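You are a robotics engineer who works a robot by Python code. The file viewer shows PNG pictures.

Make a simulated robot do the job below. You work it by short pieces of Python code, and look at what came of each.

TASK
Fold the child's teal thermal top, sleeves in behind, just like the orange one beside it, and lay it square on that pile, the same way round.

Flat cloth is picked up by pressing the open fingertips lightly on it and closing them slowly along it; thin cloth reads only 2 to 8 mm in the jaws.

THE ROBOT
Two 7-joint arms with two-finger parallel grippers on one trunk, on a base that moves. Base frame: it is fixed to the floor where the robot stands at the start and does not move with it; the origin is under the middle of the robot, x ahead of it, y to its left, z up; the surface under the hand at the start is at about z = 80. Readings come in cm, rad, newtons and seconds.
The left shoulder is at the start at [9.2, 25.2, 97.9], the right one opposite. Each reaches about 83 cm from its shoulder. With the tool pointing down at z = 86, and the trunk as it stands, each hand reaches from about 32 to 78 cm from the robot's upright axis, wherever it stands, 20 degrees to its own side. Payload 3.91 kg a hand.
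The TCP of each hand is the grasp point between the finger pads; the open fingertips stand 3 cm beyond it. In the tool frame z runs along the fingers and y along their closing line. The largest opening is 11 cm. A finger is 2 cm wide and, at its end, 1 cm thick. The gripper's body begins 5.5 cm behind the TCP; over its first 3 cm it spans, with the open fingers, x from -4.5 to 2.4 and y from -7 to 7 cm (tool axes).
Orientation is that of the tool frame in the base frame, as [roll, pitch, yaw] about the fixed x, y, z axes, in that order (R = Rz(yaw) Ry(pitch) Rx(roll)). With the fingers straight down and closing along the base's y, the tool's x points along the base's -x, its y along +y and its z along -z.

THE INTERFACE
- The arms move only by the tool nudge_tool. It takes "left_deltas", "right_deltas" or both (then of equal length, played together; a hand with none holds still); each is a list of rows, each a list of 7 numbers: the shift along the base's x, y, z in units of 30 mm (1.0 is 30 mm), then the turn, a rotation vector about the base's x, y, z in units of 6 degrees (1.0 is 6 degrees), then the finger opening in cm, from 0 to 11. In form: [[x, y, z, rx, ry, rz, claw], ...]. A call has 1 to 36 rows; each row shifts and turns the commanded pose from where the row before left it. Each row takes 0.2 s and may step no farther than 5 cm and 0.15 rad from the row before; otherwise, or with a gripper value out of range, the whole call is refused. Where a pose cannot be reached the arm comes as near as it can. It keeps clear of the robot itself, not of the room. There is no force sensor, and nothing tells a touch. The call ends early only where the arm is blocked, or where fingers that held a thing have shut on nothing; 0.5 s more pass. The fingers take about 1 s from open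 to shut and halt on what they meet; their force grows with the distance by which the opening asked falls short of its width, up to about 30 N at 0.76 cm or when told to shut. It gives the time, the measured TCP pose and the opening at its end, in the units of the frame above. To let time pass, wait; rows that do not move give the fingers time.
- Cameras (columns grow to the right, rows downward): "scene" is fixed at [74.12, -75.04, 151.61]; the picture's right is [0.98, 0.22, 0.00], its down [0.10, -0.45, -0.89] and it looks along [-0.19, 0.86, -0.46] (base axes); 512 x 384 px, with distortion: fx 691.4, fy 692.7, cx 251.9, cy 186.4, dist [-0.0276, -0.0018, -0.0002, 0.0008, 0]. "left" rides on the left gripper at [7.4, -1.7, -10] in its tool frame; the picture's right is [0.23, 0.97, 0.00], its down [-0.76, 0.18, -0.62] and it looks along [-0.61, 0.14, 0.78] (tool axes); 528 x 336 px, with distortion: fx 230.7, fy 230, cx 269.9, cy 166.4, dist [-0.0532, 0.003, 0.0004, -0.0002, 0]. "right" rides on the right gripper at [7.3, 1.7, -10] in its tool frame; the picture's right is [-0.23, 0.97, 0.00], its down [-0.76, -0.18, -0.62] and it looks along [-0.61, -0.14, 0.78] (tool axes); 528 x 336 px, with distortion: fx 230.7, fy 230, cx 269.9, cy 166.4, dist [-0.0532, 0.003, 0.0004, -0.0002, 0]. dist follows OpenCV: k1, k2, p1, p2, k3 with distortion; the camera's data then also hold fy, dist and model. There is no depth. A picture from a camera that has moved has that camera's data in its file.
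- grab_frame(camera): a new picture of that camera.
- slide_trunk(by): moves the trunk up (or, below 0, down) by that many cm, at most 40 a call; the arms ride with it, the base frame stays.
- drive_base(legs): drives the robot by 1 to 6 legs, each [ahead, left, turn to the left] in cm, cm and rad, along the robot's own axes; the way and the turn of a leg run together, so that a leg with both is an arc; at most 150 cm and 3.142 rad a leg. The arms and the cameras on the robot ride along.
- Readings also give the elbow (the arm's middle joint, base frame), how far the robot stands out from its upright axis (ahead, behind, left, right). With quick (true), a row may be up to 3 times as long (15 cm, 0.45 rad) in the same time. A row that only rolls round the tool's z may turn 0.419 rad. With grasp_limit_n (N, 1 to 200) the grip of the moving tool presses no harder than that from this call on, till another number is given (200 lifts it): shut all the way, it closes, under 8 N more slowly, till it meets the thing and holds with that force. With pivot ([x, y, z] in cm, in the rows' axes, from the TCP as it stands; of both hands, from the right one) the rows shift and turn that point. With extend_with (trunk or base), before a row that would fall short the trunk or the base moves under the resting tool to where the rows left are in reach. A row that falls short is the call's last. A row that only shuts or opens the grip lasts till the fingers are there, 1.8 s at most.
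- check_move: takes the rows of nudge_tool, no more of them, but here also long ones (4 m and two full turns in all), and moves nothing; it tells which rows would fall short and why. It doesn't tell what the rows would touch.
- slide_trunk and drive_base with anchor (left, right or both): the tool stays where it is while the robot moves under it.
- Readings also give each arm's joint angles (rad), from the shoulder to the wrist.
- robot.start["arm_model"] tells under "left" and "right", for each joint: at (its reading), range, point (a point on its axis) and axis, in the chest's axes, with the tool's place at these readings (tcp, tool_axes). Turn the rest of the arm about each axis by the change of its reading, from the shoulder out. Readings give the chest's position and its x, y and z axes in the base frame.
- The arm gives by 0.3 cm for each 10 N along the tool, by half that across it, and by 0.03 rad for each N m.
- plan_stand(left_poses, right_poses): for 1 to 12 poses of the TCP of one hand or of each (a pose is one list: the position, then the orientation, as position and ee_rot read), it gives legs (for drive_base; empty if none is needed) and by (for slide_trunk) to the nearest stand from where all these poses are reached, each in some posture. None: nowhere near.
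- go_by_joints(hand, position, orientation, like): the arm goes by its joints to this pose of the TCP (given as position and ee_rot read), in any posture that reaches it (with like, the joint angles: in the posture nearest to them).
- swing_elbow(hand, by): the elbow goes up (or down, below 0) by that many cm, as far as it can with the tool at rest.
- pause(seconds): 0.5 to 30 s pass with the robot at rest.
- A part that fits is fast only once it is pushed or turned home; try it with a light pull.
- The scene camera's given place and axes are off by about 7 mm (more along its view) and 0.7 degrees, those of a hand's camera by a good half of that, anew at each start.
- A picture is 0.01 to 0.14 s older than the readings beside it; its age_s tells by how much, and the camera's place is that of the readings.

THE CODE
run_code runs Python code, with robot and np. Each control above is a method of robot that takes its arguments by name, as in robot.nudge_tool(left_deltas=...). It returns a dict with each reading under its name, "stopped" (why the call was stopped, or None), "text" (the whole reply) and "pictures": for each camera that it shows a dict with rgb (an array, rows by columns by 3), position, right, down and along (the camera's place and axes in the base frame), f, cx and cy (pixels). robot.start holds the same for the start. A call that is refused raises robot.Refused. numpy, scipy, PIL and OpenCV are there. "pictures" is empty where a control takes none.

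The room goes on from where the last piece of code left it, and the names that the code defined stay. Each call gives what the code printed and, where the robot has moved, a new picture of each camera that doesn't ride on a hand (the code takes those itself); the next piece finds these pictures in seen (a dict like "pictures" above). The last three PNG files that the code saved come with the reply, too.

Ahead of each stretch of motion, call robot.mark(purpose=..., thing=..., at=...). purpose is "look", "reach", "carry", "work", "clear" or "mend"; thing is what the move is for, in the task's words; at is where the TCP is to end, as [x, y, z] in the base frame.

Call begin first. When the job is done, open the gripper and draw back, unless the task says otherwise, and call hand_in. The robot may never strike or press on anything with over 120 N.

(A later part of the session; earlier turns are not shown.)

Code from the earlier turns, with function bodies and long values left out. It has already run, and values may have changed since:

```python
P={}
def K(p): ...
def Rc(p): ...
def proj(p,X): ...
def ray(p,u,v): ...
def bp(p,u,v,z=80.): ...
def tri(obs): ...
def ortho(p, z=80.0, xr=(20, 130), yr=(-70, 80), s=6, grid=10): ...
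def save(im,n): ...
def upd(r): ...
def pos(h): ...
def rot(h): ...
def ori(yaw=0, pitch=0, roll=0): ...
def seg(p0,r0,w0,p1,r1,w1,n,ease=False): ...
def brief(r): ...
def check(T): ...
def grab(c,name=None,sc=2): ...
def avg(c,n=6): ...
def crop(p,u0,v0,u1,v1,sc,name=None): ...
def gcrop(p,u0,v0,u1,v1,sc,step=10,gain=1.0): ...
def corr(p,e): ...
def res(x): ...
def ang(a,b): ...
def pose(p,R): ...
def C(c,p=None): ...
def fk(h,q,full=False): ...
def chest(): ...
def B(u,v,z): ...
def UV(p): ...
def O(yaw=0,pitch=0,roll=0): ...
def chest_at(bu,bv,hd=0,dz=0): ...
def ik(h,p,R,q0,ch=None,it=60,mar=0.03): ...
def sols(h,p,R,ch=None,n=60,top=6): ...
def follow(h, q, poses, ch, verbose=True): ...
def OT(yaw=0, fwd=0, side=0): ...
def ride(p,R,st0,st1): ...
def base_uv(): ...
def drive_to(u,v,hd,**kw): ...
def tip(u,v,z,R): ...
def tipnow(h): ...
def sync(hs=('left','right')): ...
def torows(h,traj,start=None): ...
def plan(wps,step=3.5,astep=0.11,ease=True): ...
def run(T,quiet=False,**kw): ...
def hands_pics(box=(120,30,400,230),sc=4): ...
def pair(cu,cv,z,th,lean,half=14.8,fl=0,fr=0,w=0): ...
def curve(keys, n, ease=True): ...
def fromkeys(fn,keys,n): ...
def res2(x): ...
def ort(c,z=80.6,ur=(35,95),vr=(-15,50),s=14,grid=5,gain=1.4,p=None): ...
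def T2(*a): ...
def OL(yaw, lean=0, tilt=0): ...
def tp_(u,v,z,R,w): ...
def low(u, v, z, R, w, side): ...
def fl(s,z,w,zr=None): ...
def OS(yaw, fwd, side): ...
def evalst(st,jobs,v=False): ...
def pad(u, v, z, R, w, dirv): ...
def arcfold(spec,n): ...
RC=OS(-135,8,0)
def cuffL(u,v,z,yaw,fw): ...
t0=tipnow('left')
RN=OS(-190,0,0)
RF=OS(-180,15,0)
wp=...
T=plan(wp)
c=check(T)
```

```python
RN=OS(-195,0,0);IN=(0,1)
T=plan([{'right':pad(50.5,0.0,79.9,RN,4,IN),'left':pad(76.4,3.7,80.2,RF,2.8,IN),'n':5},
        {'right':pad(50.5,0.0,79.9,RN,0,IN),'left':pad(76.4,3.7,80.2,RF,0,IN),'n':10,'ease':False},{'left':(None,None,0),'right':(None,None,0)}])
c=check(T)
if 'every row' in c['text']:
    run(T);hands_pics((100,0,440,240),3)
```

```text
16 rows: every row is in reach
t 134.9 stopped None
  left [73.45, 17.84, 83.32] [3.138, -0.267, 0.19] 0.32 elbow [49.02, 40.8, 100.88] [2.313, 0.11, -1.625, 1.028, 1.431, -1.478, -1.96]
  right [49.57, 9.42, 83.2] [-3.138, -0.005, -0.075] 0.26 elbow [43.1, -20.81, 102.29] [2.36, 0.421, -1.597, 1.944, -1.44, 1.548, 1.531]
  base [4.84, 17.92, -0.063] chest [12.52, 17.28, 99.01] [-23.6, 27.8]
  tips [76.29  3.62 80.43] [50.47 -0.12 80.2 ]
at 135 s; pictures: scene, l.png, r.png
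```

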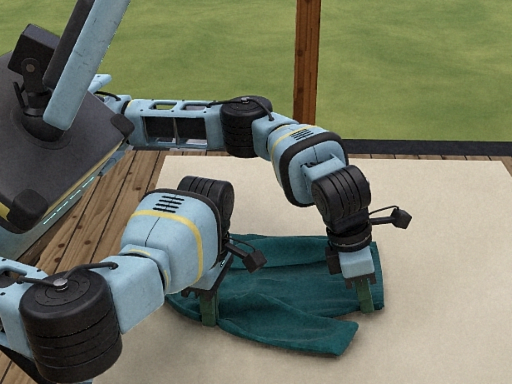

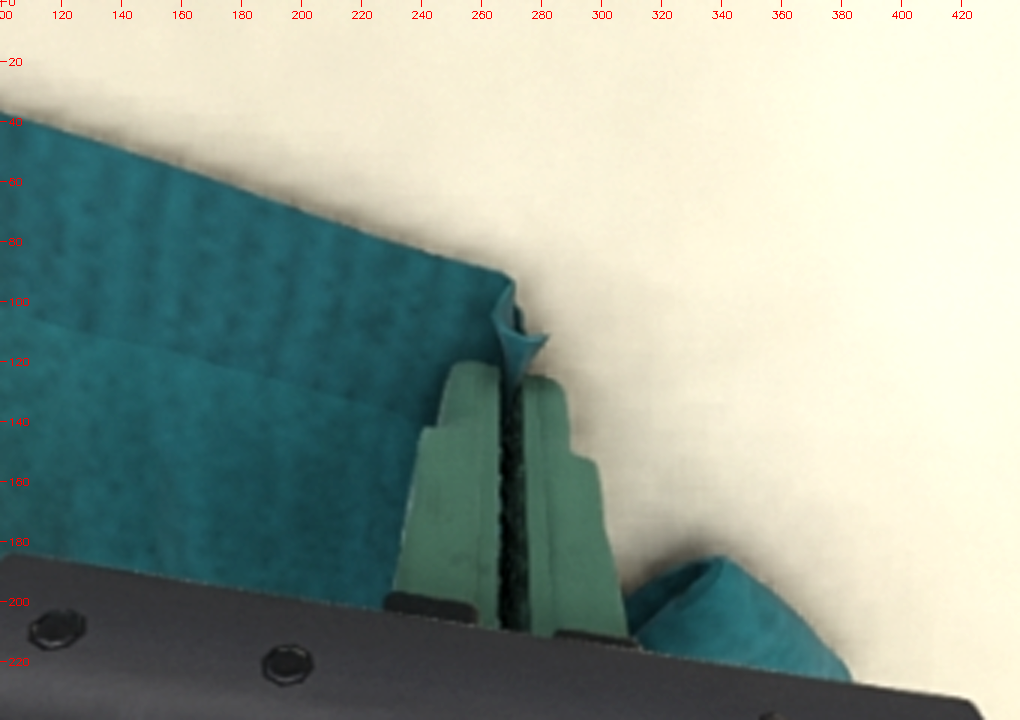

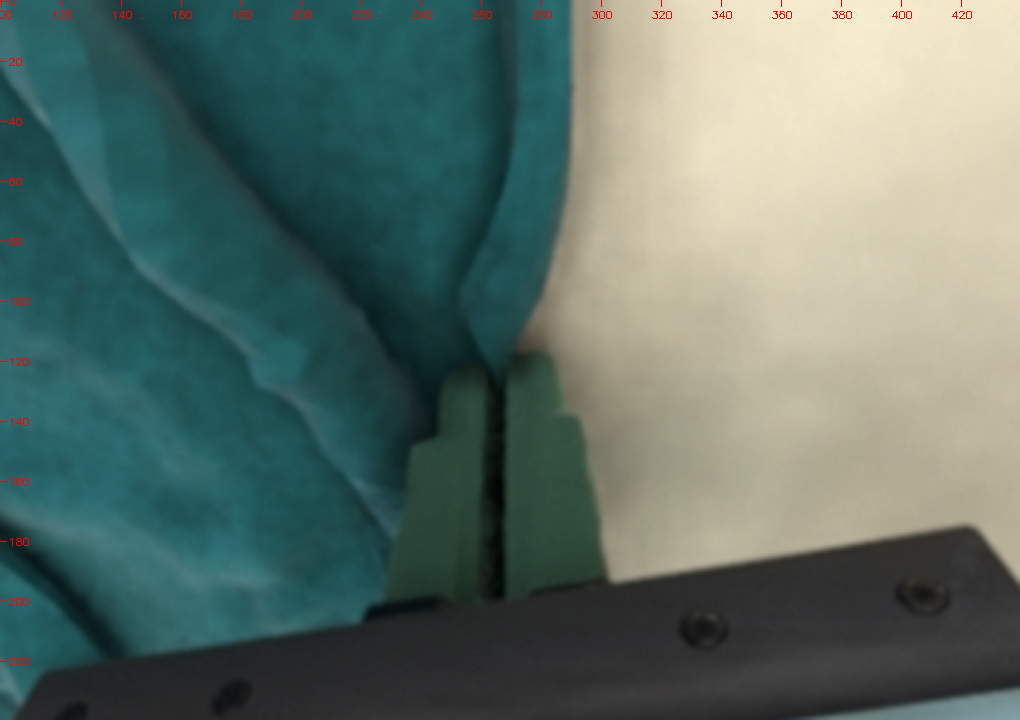

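```python
T=arcfold({'right':((50.5,0.0,80.2),(50.5,15.2,83.2),6.3,(-195,0,0),(-175,0,-6),OS),'left':((76.4,3.7,80.4),(76.4,9.4,81.6),2.6,(-180,15,0),(-180,12,-40),OS)},18)
c=check(T)
if 'every row' in c['text']:
    robot.mark(purpose='work',thing='fold the right side of the teal top in behind',at=list(map(float,T['right'][-1][0])))
    run(T);avg('left',3);avg('right',3)
    save(gcrop(P['left'],0,0,528,336,2,20,1.4),'l.png');save(ort('right',z=80.7,ur=(36,64),vr=(-4,30),s=26,grid=2,gain=1.4),'r.png');save(gcrop(avg('scene',3),130,170,410,370,4,10,1.5),'s.png')
```

```text
18 rows: every row is in reach
t 138.9 stopped None
  left [72.18, 25.45, 83.89] [2.432, -0.16, 0.33] 0.32 elbow [44.79, 58.61, 94.39] [2.07, 0.66, -1.344, 1.52, 1.571, -0.986, -1.997]
  right [46.57, 24.75, 86.21] [3.037, 0.009, 0.278] 0.26 elbow [44.88, -4.11, 105.29] [2.445, -0.089, -1.573, 1.602, -1.356, 1.648, 1.344]
  base [4.84, 17.93, -0.063] chest [12.58, 17.27, 99.0] [-23.6, 27.8]
  tips [76.32  9.46 81.64] [50.41 15.18 83.23]
at 139 s; pictures: scene, l.png, r.png, s.png
```

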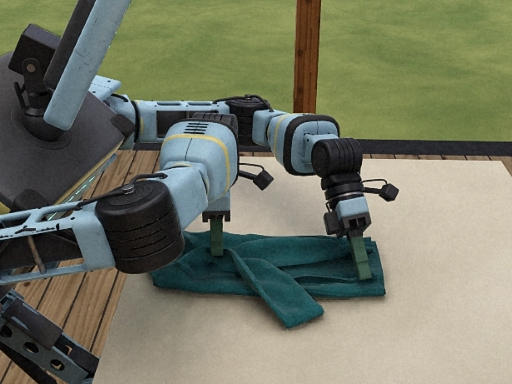

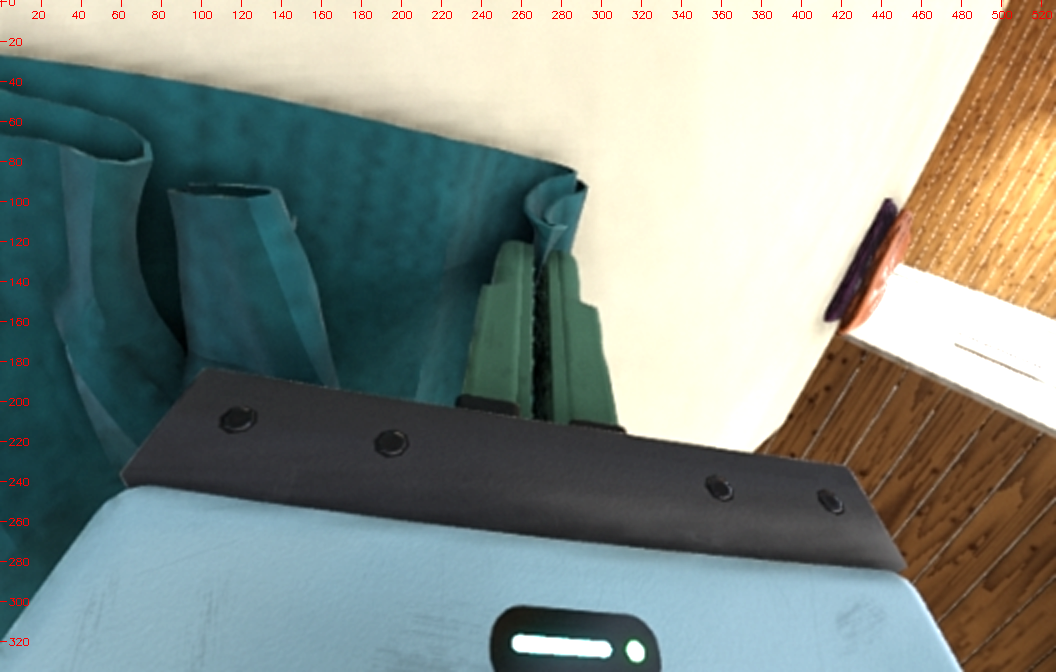

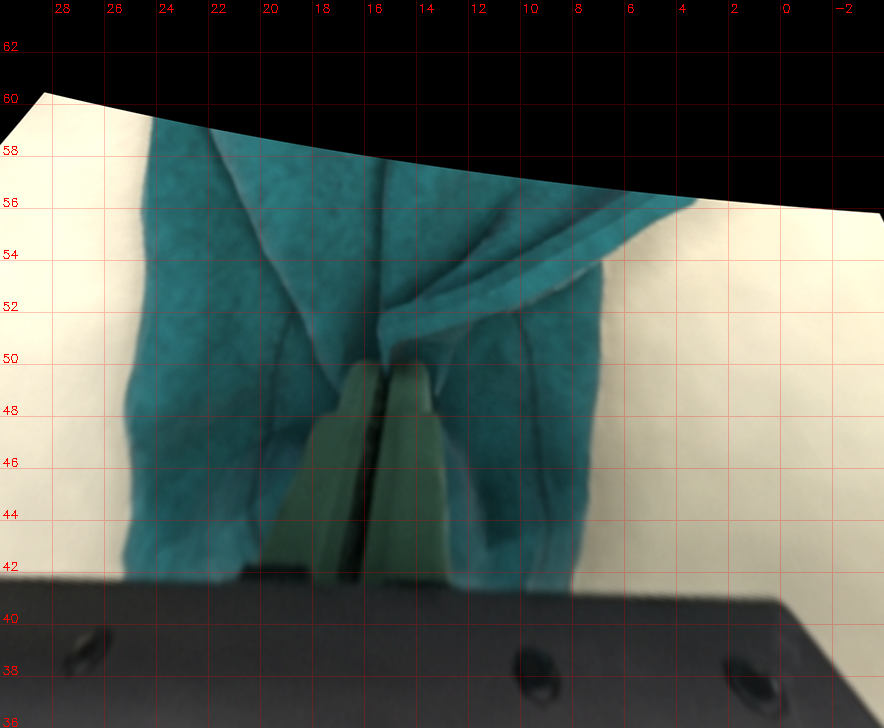

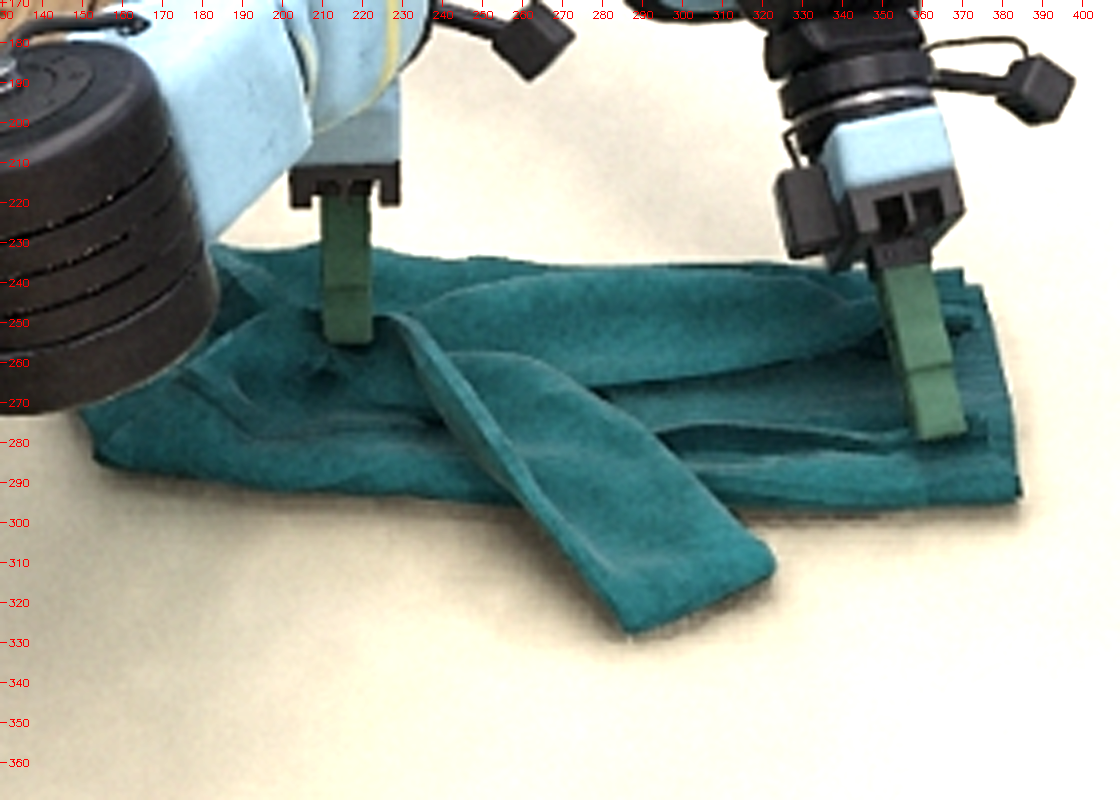

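```python
RF1=OS(-180,12,-40);RN1=OS(-175,0,-6)
wp=[{'left':pad(76.4,9.9,81.6,RF1,2.2,IN),'right':tp_(50.5,15.3,83.0,RN1,3),'n':4,'ease':False},
    {'left':pad(76,14.5,85.5,RF1,2.5,IN),'right':tp_(50.7,15,88,RN1,3.5),'n':3,'ease':False},
    {'left':(B(66,30,104),OS(-180,12,-12),4),'right':tp_(63,1,93,OS(-200,5,0),5),'ease':False}]
T=plan(wp);c=check(T)
if 'every row' in c['text']:
    robot.mark(purpose='reach',thing='right cuff of the teal top',at=list(map(float,T['right'][-1][0])))
    run(T);avg('scene');avg('left',3);avg('right',3)
    save(gcrop(P['scene'],130,170,410,370,4,10,1.5),'s.png');save(ort('left',ur=(35,85),vr=(-10,38),s=18,z=80.8),'l.png');save(ort('right',ur=(35,85),vr=(-10,38),s=18,z=80.8),'r.png')
```

```text
14 rows: every row is in reach
t 142.3 stopped None
  left [59.09, 41.98, 104.06] [2.923, -0.205, 0.241] 4.0 elbow [38.1, 65.8, 106.21] [2.562, 0.923, -1.272, 1.744, 1.792, -1.812, -1.962]
  right [61.52, 12.79, 96.09] [-3.112, -0.082, -0.161] 4.96 elbow [43.9, -13.09, 108.31] [2.529, 0.182, -1.501, 1.314, -1.368, 1.714, 1.255]
  base [4.84, 17.93, -0.063] chest [12.59, 17.28, 98.99] [-23.6, 27.8]
  tips [ 66.59  29.43 101.19] [63.09  0.92 93.1 ]
at 142 s; pictures: scene, s.png, l.png, r.png
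```

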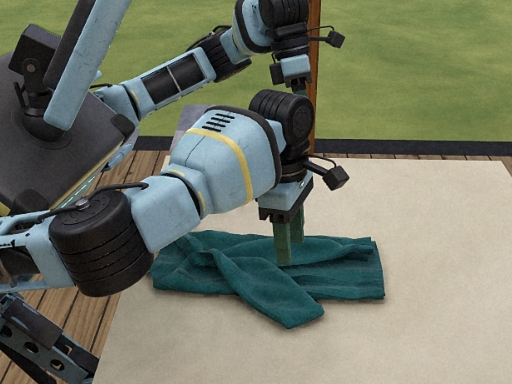

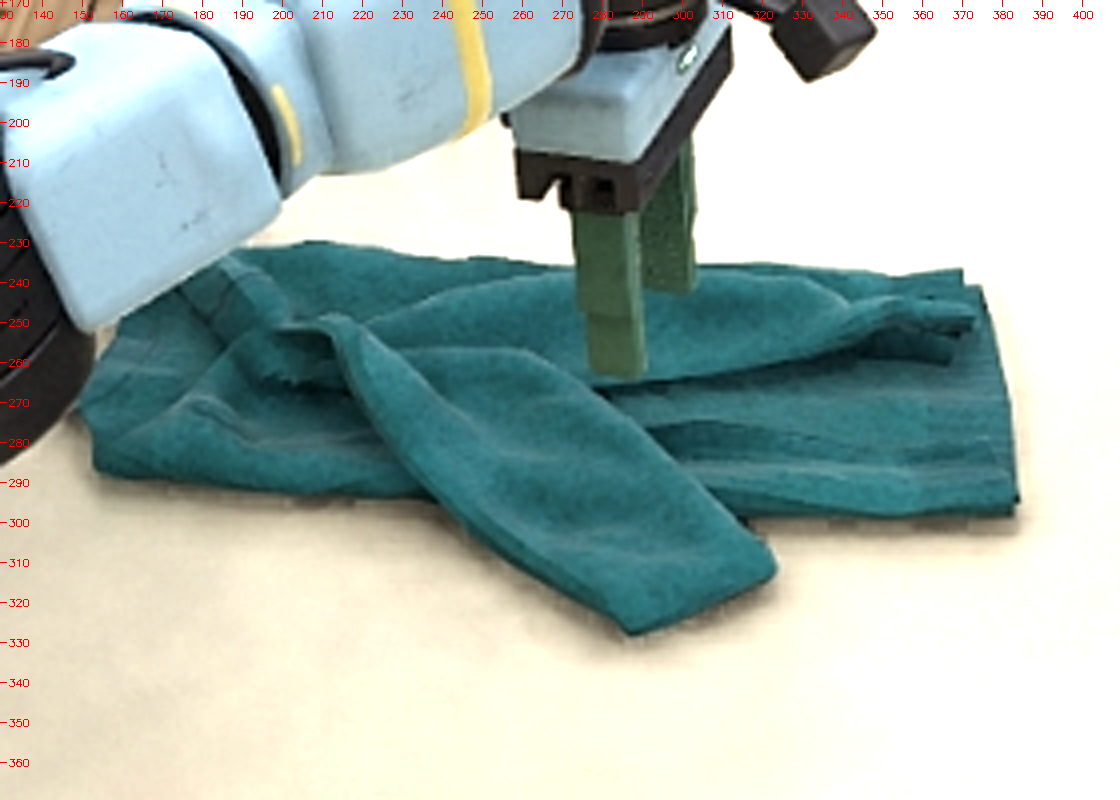

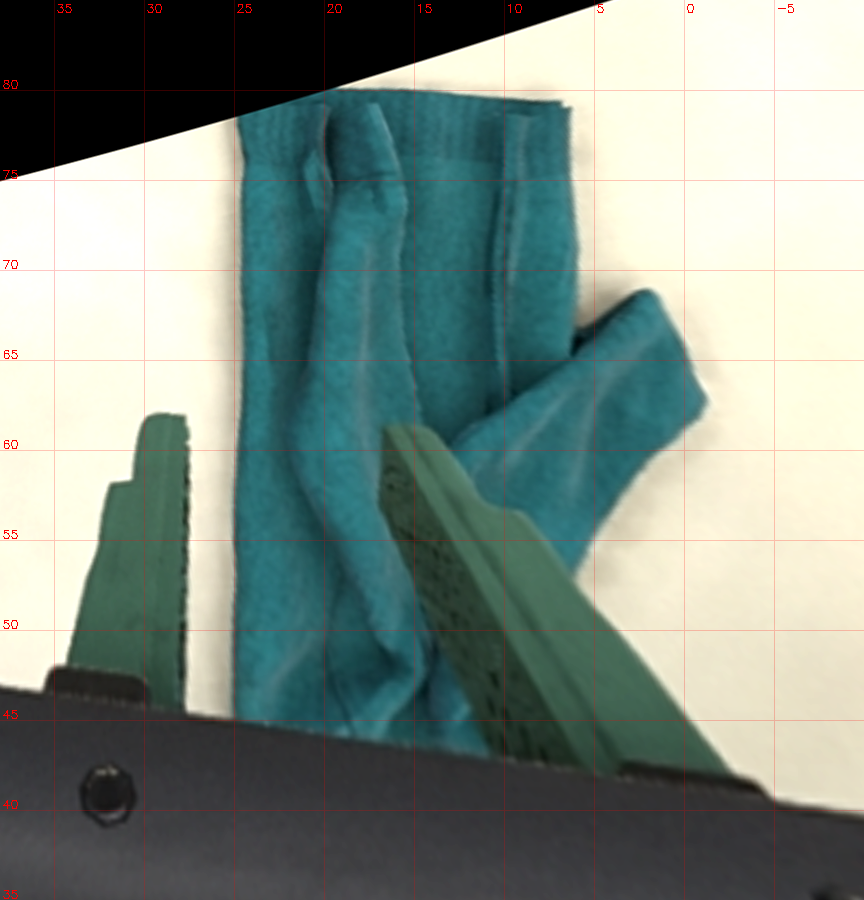

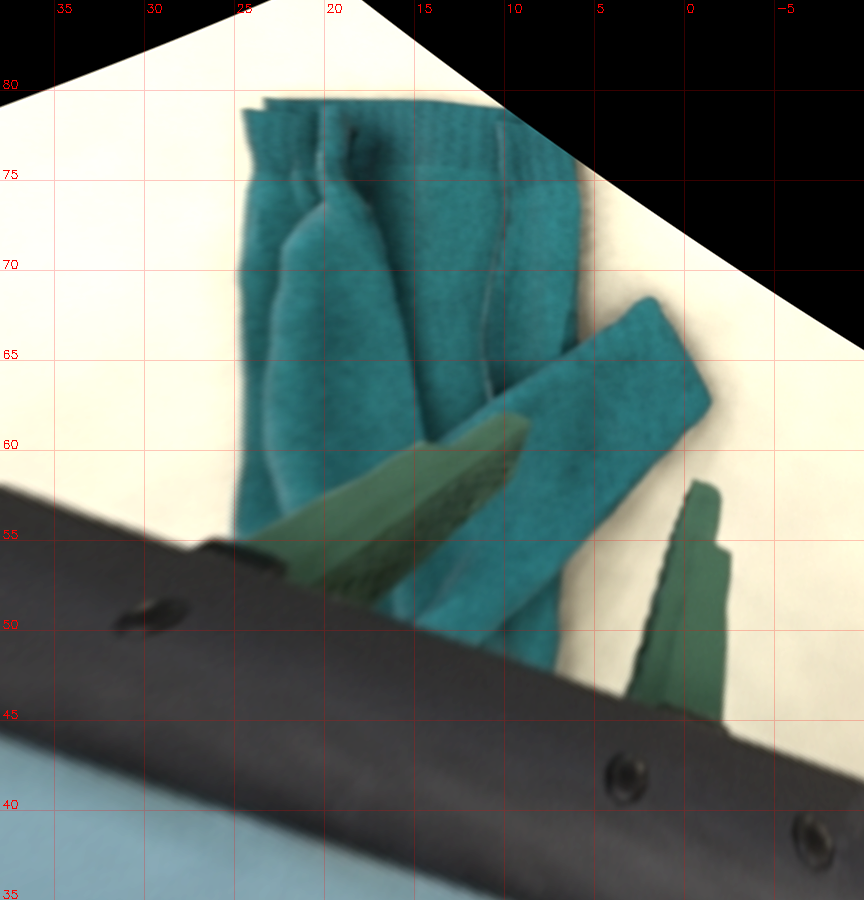

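```python
RC=OL(-147,0,0);dn=np.array([np.cos(np.radians(123)),np.sin(np.radians(123))])
gp=np.array([65.6,0.3])+3.0*dn
wp=[{'right':pad(*gp,84,RC,3.8,dn),'ease':False,'step':2.5},{'right':pad(*gp,79.95,RC,3.8,dn),'n':4},{'right':pad(*gp,79.95,RC,0,dn),'n':10,'ease':False},{'right':(None,None,0)}]
sw=[{'right':tp_(63.5,5,86,OL(-135,0,-6),0),'ease':False},{'right':tp_(65.5,11,87,OL(-105,-5,-14),0),'ease':False},{'right':tp_(67.3,13,82.8,OL(-92,-15,-16),0)}]
check(plan(wp+sw))
T=plan(wp);c=check(T)
if 'every row' in c['text']:
    run(T);save(gcrop(avg('right',3),100,0,440,240,3,20,1.4),'r.png')
```

```text
36 rows: right hand would fall short: row 36 (row 36: the arm would meet the robot's body; short by 1.6 cm and 0.087 rad; no clear posture reaches the last pose from here; it does with the base 10.0 cm ahead and 0.0 to the left; it does with the tool turned by [0.035, -0.244, -0.07] rad about the base axes; with extend_with the robot looks for a place from which the rows are in reach)
24 rows: every row is in reach
t 147.3 stopped None
  left [59.06, 41.96, 104.09] [2.923, -0.205, 0.241] 4.0 elbow [38.13, 65.69, 106.2] [2.562, 0.923, -1.272, 1.744, 1.792, -1.812, -1.962]
  right [62.37, 14.7, 83.36] [3.14, -0.005, 0.763] 0.42 elbow [45.71, -11.3, 100.73] [2.3, 0.124, -1.557, 1.285, -1.499, 1.614, 0.335]
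  base [4.84, 17.93, -0.063] chest [12.55, 17.25, 99.0] [-23.6, 27.8]
  tips [ 66.56  29.42 101.22] [64.04  2.65 80.36]
at 147 s; pictures: scene, r.png
```

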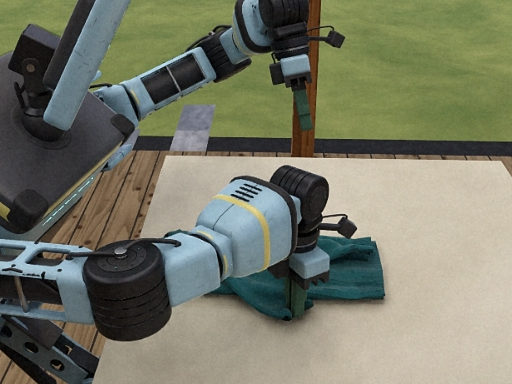

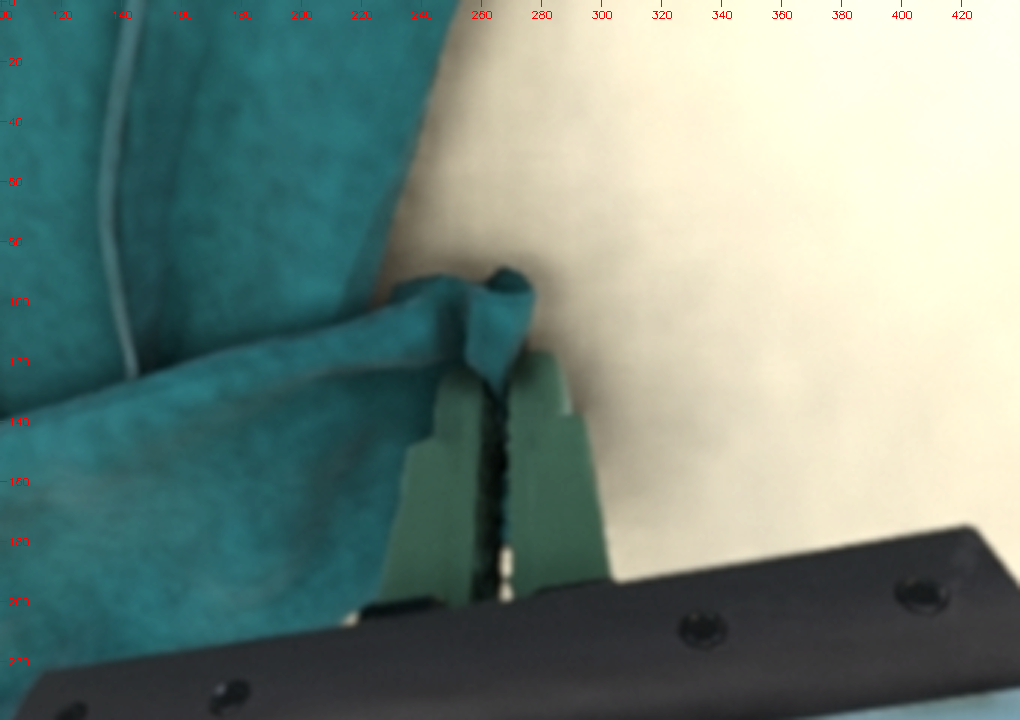

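```python
robot.mark(purpose='work',thing='lay the right sleeve of the teal top down the back',at=list(map(float,tip(67.3,13,82.8,OL(-92,-12,-10)))))
run(plan([{'right':tp_(63.8,3.6,84,OL(-144,0,0),0),'n':3}]),quiet=True)
drive_to(8,16.2,0,anchor='right');sync()
def cuffR(u,v,z,yaw,le,ti): return {'right':tp_(u,v,z,OL(yaw,le,ti),0)}
t0=tipnow('right')
T=fromkeys(cuffR,[(*t0,-144,0,0),(64,7,87,-128,-3,-3),(65.8,12,86.5,-102,-10,-7),(67.5,13.2,82.6,-92,-18,-8)],14);c=check(T)
if 'every row' in c['text']:
    run(T);save(gcrop(avg('right',3),0,0,528,336,2,20,1.4),'r.png');save(ort('left',ur=(35,85),vr=(-10,38),s=18,z=80.8,p=avg('left',3)),'l.png')
```

```text
t 151.2 stopped None
  left [51.08, 54.51, 104.08] [2.923, -0.204, 0.497] 4.0 elbow [24.51, 72.09, 106.49] [2.58, 0.927, -1.295, 1.742, 1.801, -1.801, -1.963]
  right [62.01, 15.84, 87.09] [-3.14, -0.001, 0.824] 0.42 elbow [51.12, -12.91, 102.49] [2.367, 0.497, -1.536, 1.599, -1.433, 1.672, 0.478]
  base [4.76, 17.27, 0.192] chest [12.4, 18.79, 98.95] [-23.6, 27.8]
base uv (np.float64(7.9), np.float64(16.1), np.float64(0.1))
14 rows: every row is in reach
t 154.5 stopped None
  left [51.11, 54.46, 104.09] [2.923, -0.204, 0.497] 4.0 elbow [24.51, 72.09, 106.49] [2.58, 0.927, -1.295, 1.742, 1.801, -1.801, -1.963]
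  right [64.71, 25.43, 85.36] [-2.824, -0.14, 1.723] 0.38 elbow [51.7, 0.11, 99.31] [2.248, 0.108, -1.428, 0.904, -1.3, 1.812, -0.695]
  base [4.76, 17.26, 0.192] chest [12.42, 18.75, 98.95] [-23.6, 27.8]
  tips [ 61.25  43.37 101.22] [67.43 13.17 82.54]
at 154 s; pictures: scene, r.png, l.png
```

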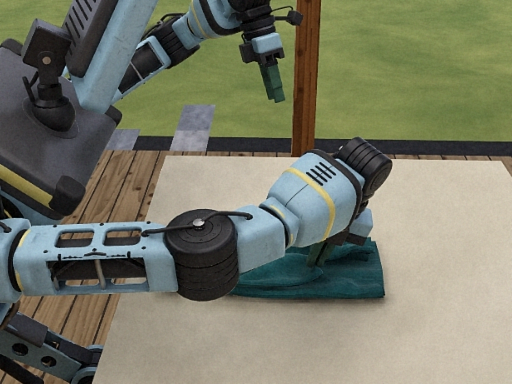

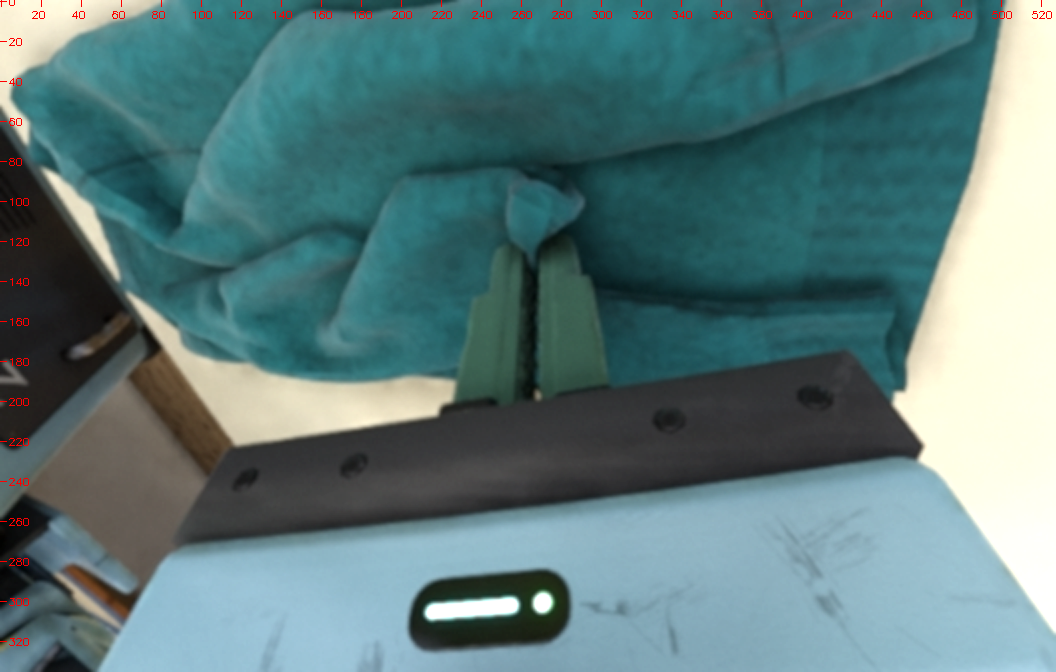

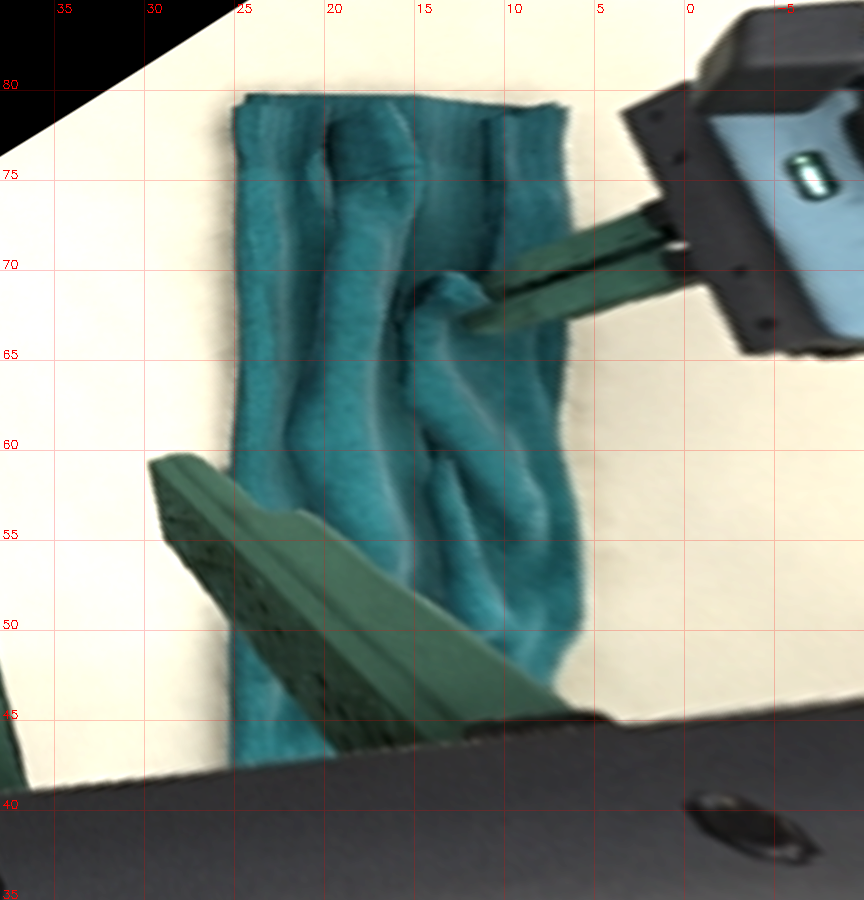

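```python
R1=OL(-92,-18,-8)
wp=[{'right':tp_(69.3,14,82.0,R1,0),'n':3},{'right':tp_(69.4,14,82.1,R1,2.6),'n':3},{'right':tp_(70.5,13.5,87,R1,3),'n':2,'ease':False}]
T=plan(wp);c=check(T)
T2_=plan(wp+[{'right':(B(56,6,106),OL(-110,0,-10),5),'left':(B(54,30,100),OL(-110,0,8),5),'ease':False}]);c2=check(T2_)
if 'every row' in c2['text']:
    run(T2_);avg('scene');avg('left',3);avg('right',3)
    save(gcrop(P['scene'],130,170,410,370,4,10,1.5),'s.png');save(ort('left',ur=(33,83),vr=(-5,38),s=18,z=81.2),'l.png');save(ort('right',ur=(33,83),vr=(-5,38),s=18,z=81.2),'r.png')
```

```text
8 rows: every row is in reach
18 rows: every row is in reach
t 158.7 stopped None
  left [47.38, 39.64, 99.95] [-3.136, 0.136, 1.414] 4.9 elbow [31.09, 66.2, 109.2] [2.615, 0.653, -1.431, 1.819, 2.077, -1.745, -0.653]
  right [53.8, 16.37, 105.99] [-3.141, -0.178, 1.407] 4.99 elbow [47.8, -14.5, 111.9] [2.676, 0.525, -1.349, 1.663, -1.108, 1.78, 0.059]
  base [4.76, 17.26, 0.192] chest [12.4, 18.74, 99.0] [-23.6, 27.8]
  tips [53.87 29.59 96.98] [ 56.11   6.4  103.04]
at 159 s; pictures: scene, s.png, l.png, r.png
```

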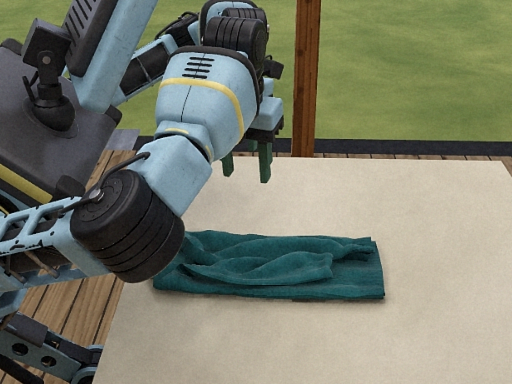

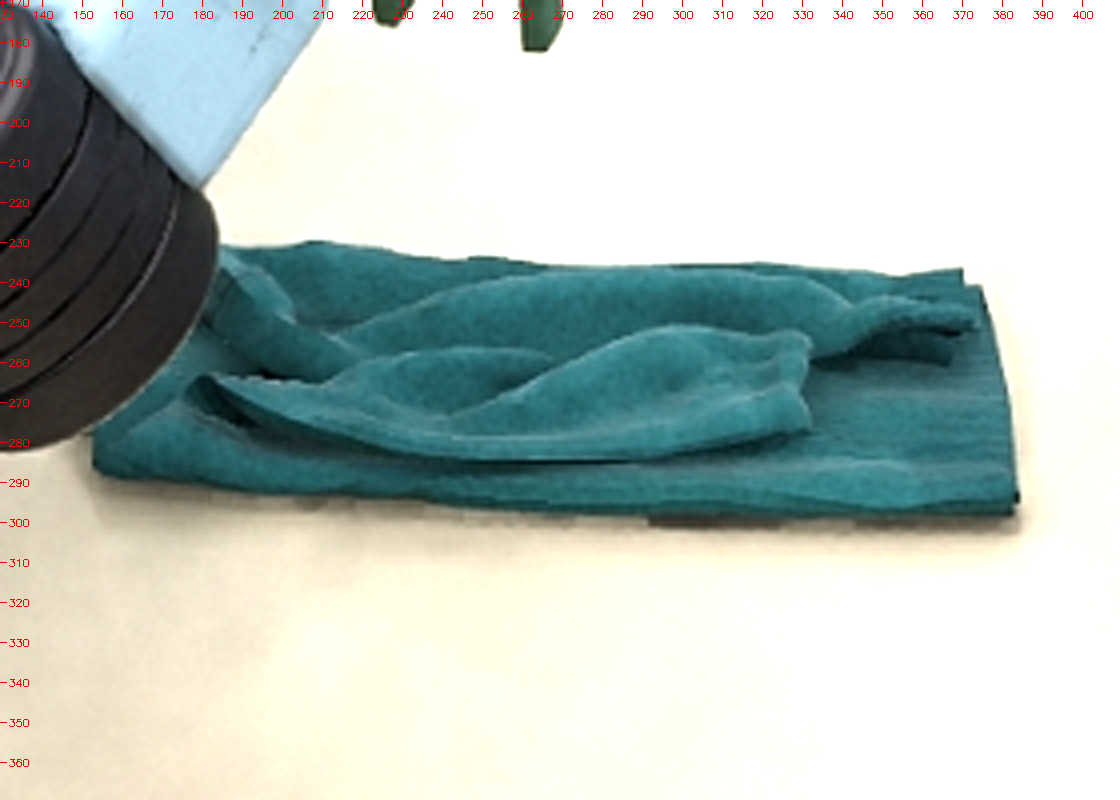

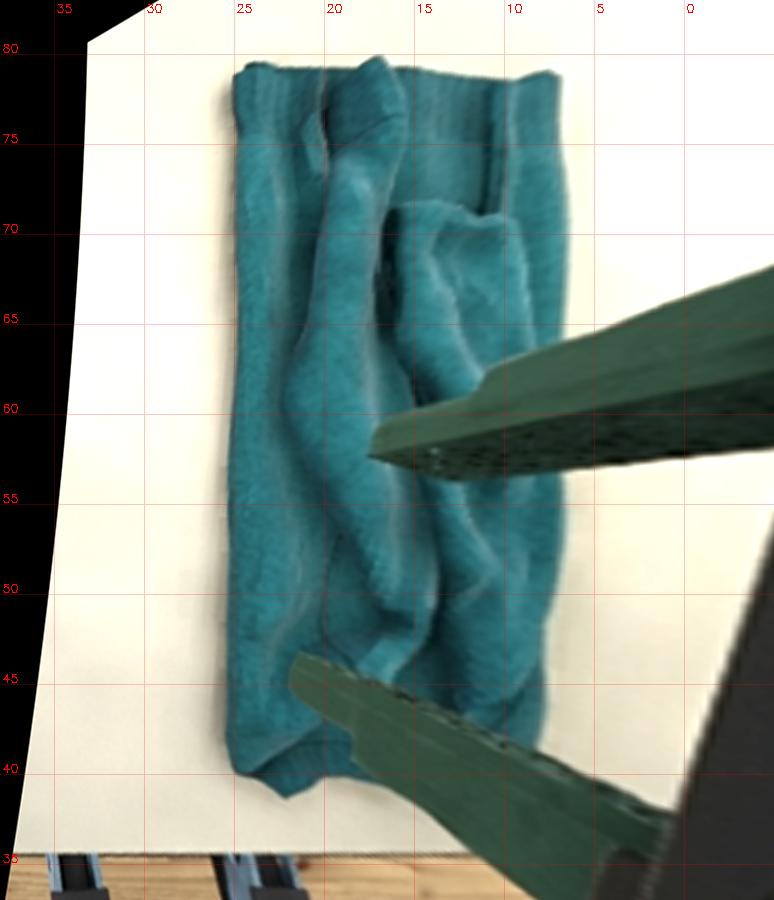

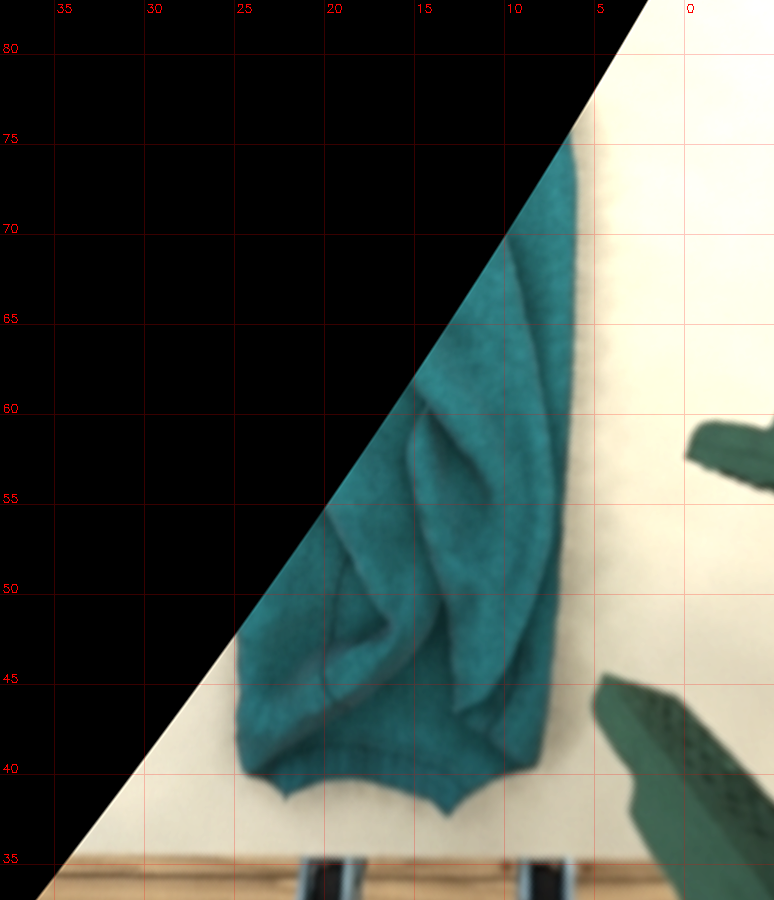

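```python
RHL=OL(-90,3,8);RHR=OL(-90,3,-13);IN=(1,0)
wp=[{'left':pad(43.0,23.8,85,RHL,4.2,IN),'right':pad(43.3,9.2,85,RHR,4,IN)}]
check(plan(wp+[{'left':pad(43.0,23.8,80.2,RHL,4.2,IN),'right':pad(43.3,9.2,80.2,RHR,4,IN)}]))
T=plan(wp);c=check(T)
if 'every row' in c['text']:
    robot.mark(purpose='reach',thing='shoulder corners of the teal top',at=list(map(float,pad(43.0,23.8,80.2,RHL,4.2,IN)[0])))
    run(T);avg('left',3);avg('right',3)
    save(ort('left',ur=(33,55),vr=(3,33),s=30,z=80.8,grid=2),'l.png');save(ort('right',ur=(33,55),vr=(-3,27),s=30,z=80.8,grid=2),'r.png')
```

```text
9 rows: every row is in reach
7 rows: every row is in reach
t 160.7 stopped None
  left [35.36, 31.52, 87.8] [3.091, 0.14, 1.761] 4.29 elbow [32.91, 64.7, 108.41] [2.58, 0.59, -1.567, 2.428, 1.841, -1.356, 0.265]
  right [38.74, 16.13, 87.82] [3.089, -0.227, 1.758] 3.9 elbow [49.59, -17.01, 104.22] [2.421, 0.623, -1.428, 2.44, -1.374, 1.407, 0.284]
  base [4.76, 17.26, 0.192] chest [12.36, 18.73, 99.11] [-23.6, 27.8]
  tips [40.83 23.85 84.83] [41.25  9.19 84.9 ]
at 161 s; pictures: scene, l.png, r.png
```

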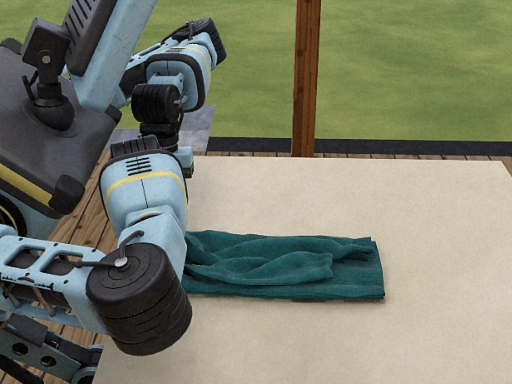

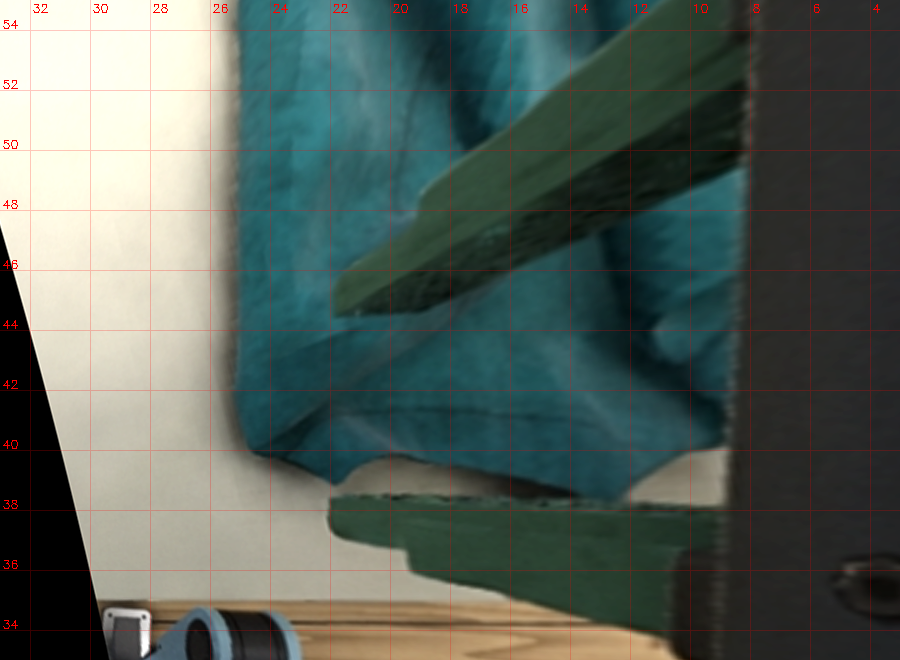

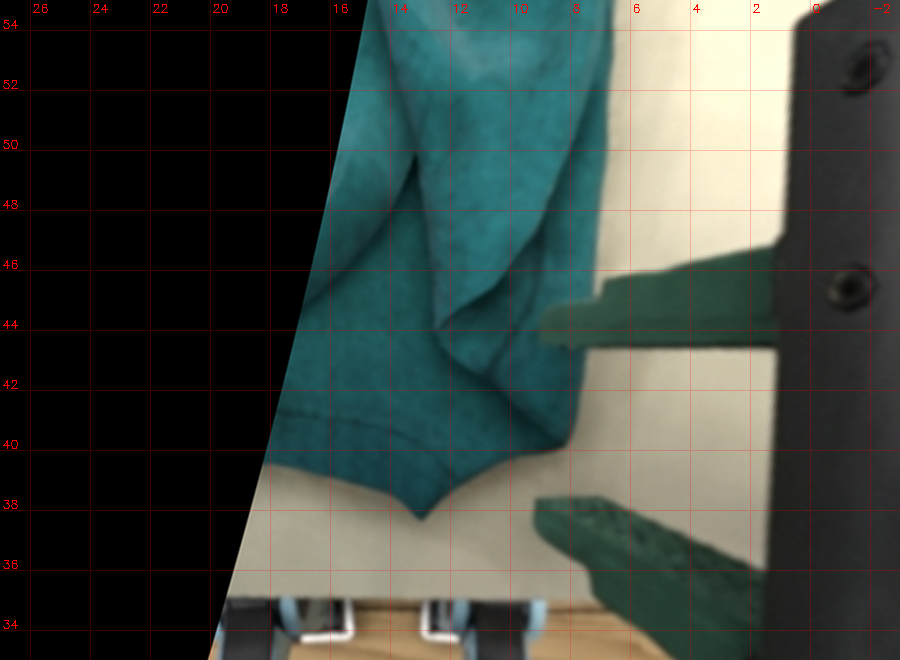

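```python
T=plan([{'left':pad(43.0,23.8,80.15,RHL,4.2,IN),'right':pad(43.3,9.1,80.25,RHR,4,IN),'n':5},
        {'left':pad(43.0,23.8,80.1,RHL,0,IN),'right':pad(43.3,9.1,80.2,RHR,0,IN),'n':10,'ease':False},{'left':(None,None,0),'right':(None,None,0)}])
c=check(T)
if 'every row' in c['text']:
    run(T);hands_pics((100,0,440,240),3)
```

```text
16 rows: every row is in reach
t 164.3 stopped None
  left [37.47, 31.85, 83.22] [3.095, 0.14, 1.763] 0.51 elbow [33.99, 64.88, 105.0] [2.473, 0.59, -1.658, 2.398, 1.682, -1.328, 0.234]
  right [40.69, 16.41, 83.49] [3.086, -0.23, 1.763] 0.35 elbow [49.9, -17.52, 101.3] [2.335, 0.641, -1.525, 2.419, -1.524, 1.363, 0.229]
  base [4.76, 17.26, 0.192] chest [12.32, 18.72, 98.97] [-23.6, 27.8]
  tips [42.96 23.77 80.25] [43.22  9.1  80.57]
at 164 s; pictures: scene, l.png, r.png
```

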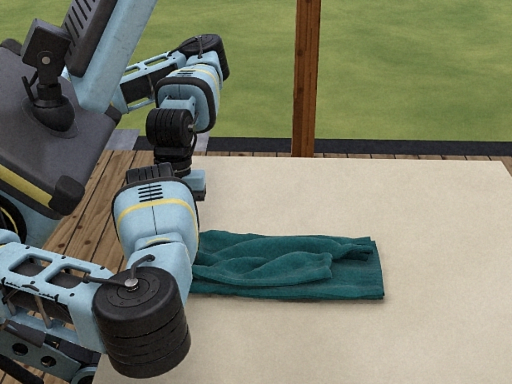

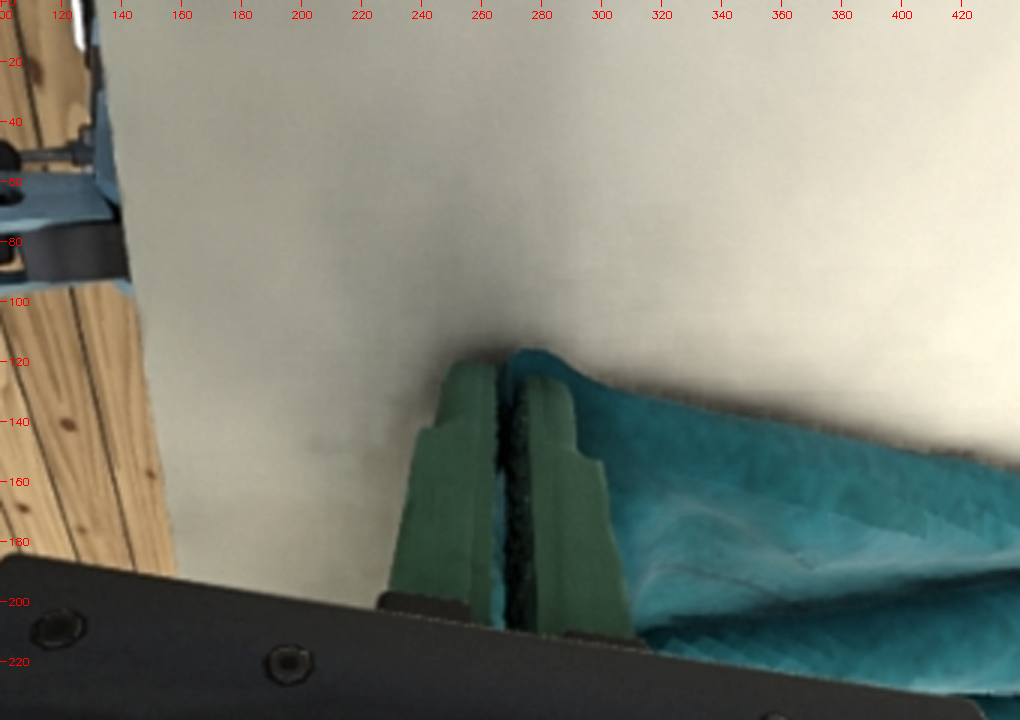

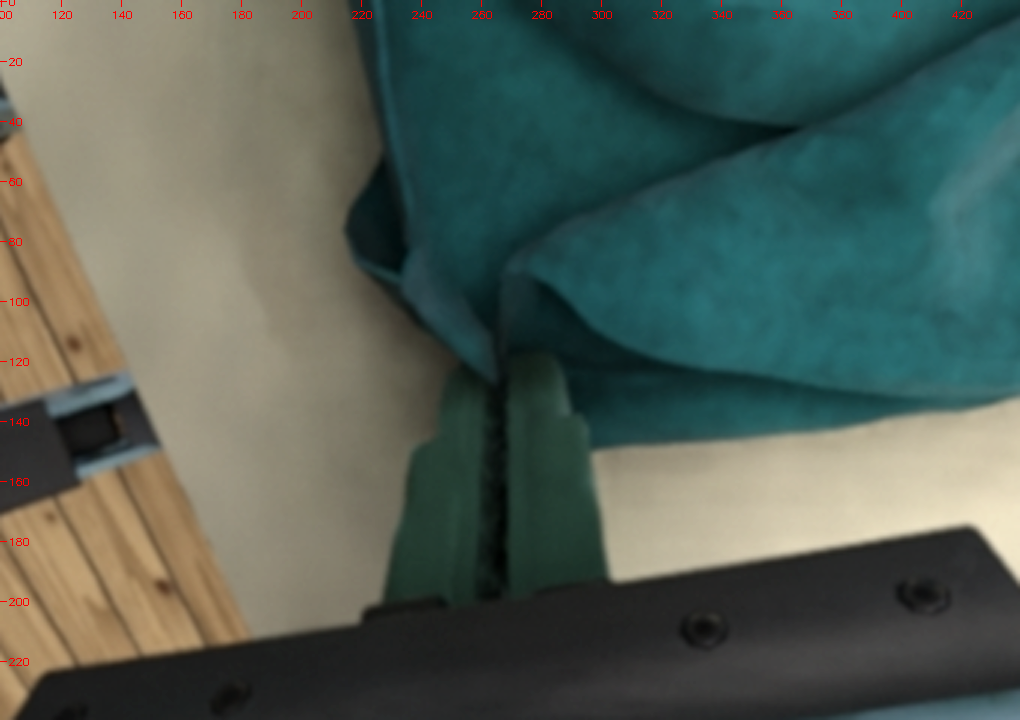

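```python
def half(u,vc,z,lean,hw=7.3,tl=8,tr=-13,du=0.15,w=0):
    return {'left':tp_(u-du,vc+hw,z,OL(-90,lean,tl),w),'right':tp_(u+du,vc-hw,z,OL(-90,lean,tr),w)}
T=fromkeys(half,[(43.15,16.45,80.3,3),(44.6,16.45,84,2),(48.5,16.4,89.5,-1),(53.5,16.3,94,-5)],12);c=check(T)
if 'every row' in c['text']:
    robot.mark(purpose='work',thing='fold the teal top in half, shoulders onto the hem',at=list(map(float,half(76.3,15.7,82.5,-20)['left'][0])))
    r=run(T)
    if not r['stopped']:
        drive_to(14,16,0);sync();print(tipnow('left').round(1),tipnow('right').round(1))
    hands_pics((0,0,528,336),2);save(gcrop(avg('scene',3),130,130,410,340,4,10,1.5),'s.png')
```

```text
12 rows: every row is in reach
t 167.2 stopped None
  left [48.09, 33.69, 97.0] [-3.055, 0.139, 1.766] 0.42 elbow [34.1, 62.68, 109.4] [2.601, 0.517, -1.497, 1.799, 2.08, -1.627, -0.23]
  right [51.34, 18.42, 96.99] [-3.056, -0.228, 1.764] 0.32 elbow [49.81, -14.69, 106.21] [2.48, 0.546, -1.358, 1.819, -1.119, 1.642, -0.216]
  base [4.76, 17.26, 0.192] chest [12.39, 18.74, 98.93] [-23.6, 27.8]
  tips [53.34 23.57 94.04] [53.64  9.05 94.08]
t 168.5 stopped None
  left [54.2, 34.82, 96.98] [-3.054, 0.139, 1.764] 0.45 elbow [40.21, 63.91, 109.38] [2.601, 0.517, -1.497, 1.799, 2.079, -1.627, -0.23]
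  right [57.45, 19.46, 96.99] [-3.056, -0.229, 1.761] 0.32 elbow [55.79, -13.6, 106.19] [2.482, 0.548, -1.358, 1.82, -1.119, 1.641, -0.215]
  base [10.53, 18.21, 0.191] chest [18.47, 19.91, 98.96] [-23.6, 27.8]
base uv (np.float64(13.8), np.float64(15.9), np.float64(0.0))
[59.5 23.5 94. ] [59.8  8.9 94.1]
at 169 s; pictures: scene, l.png, r.png, s.png
```

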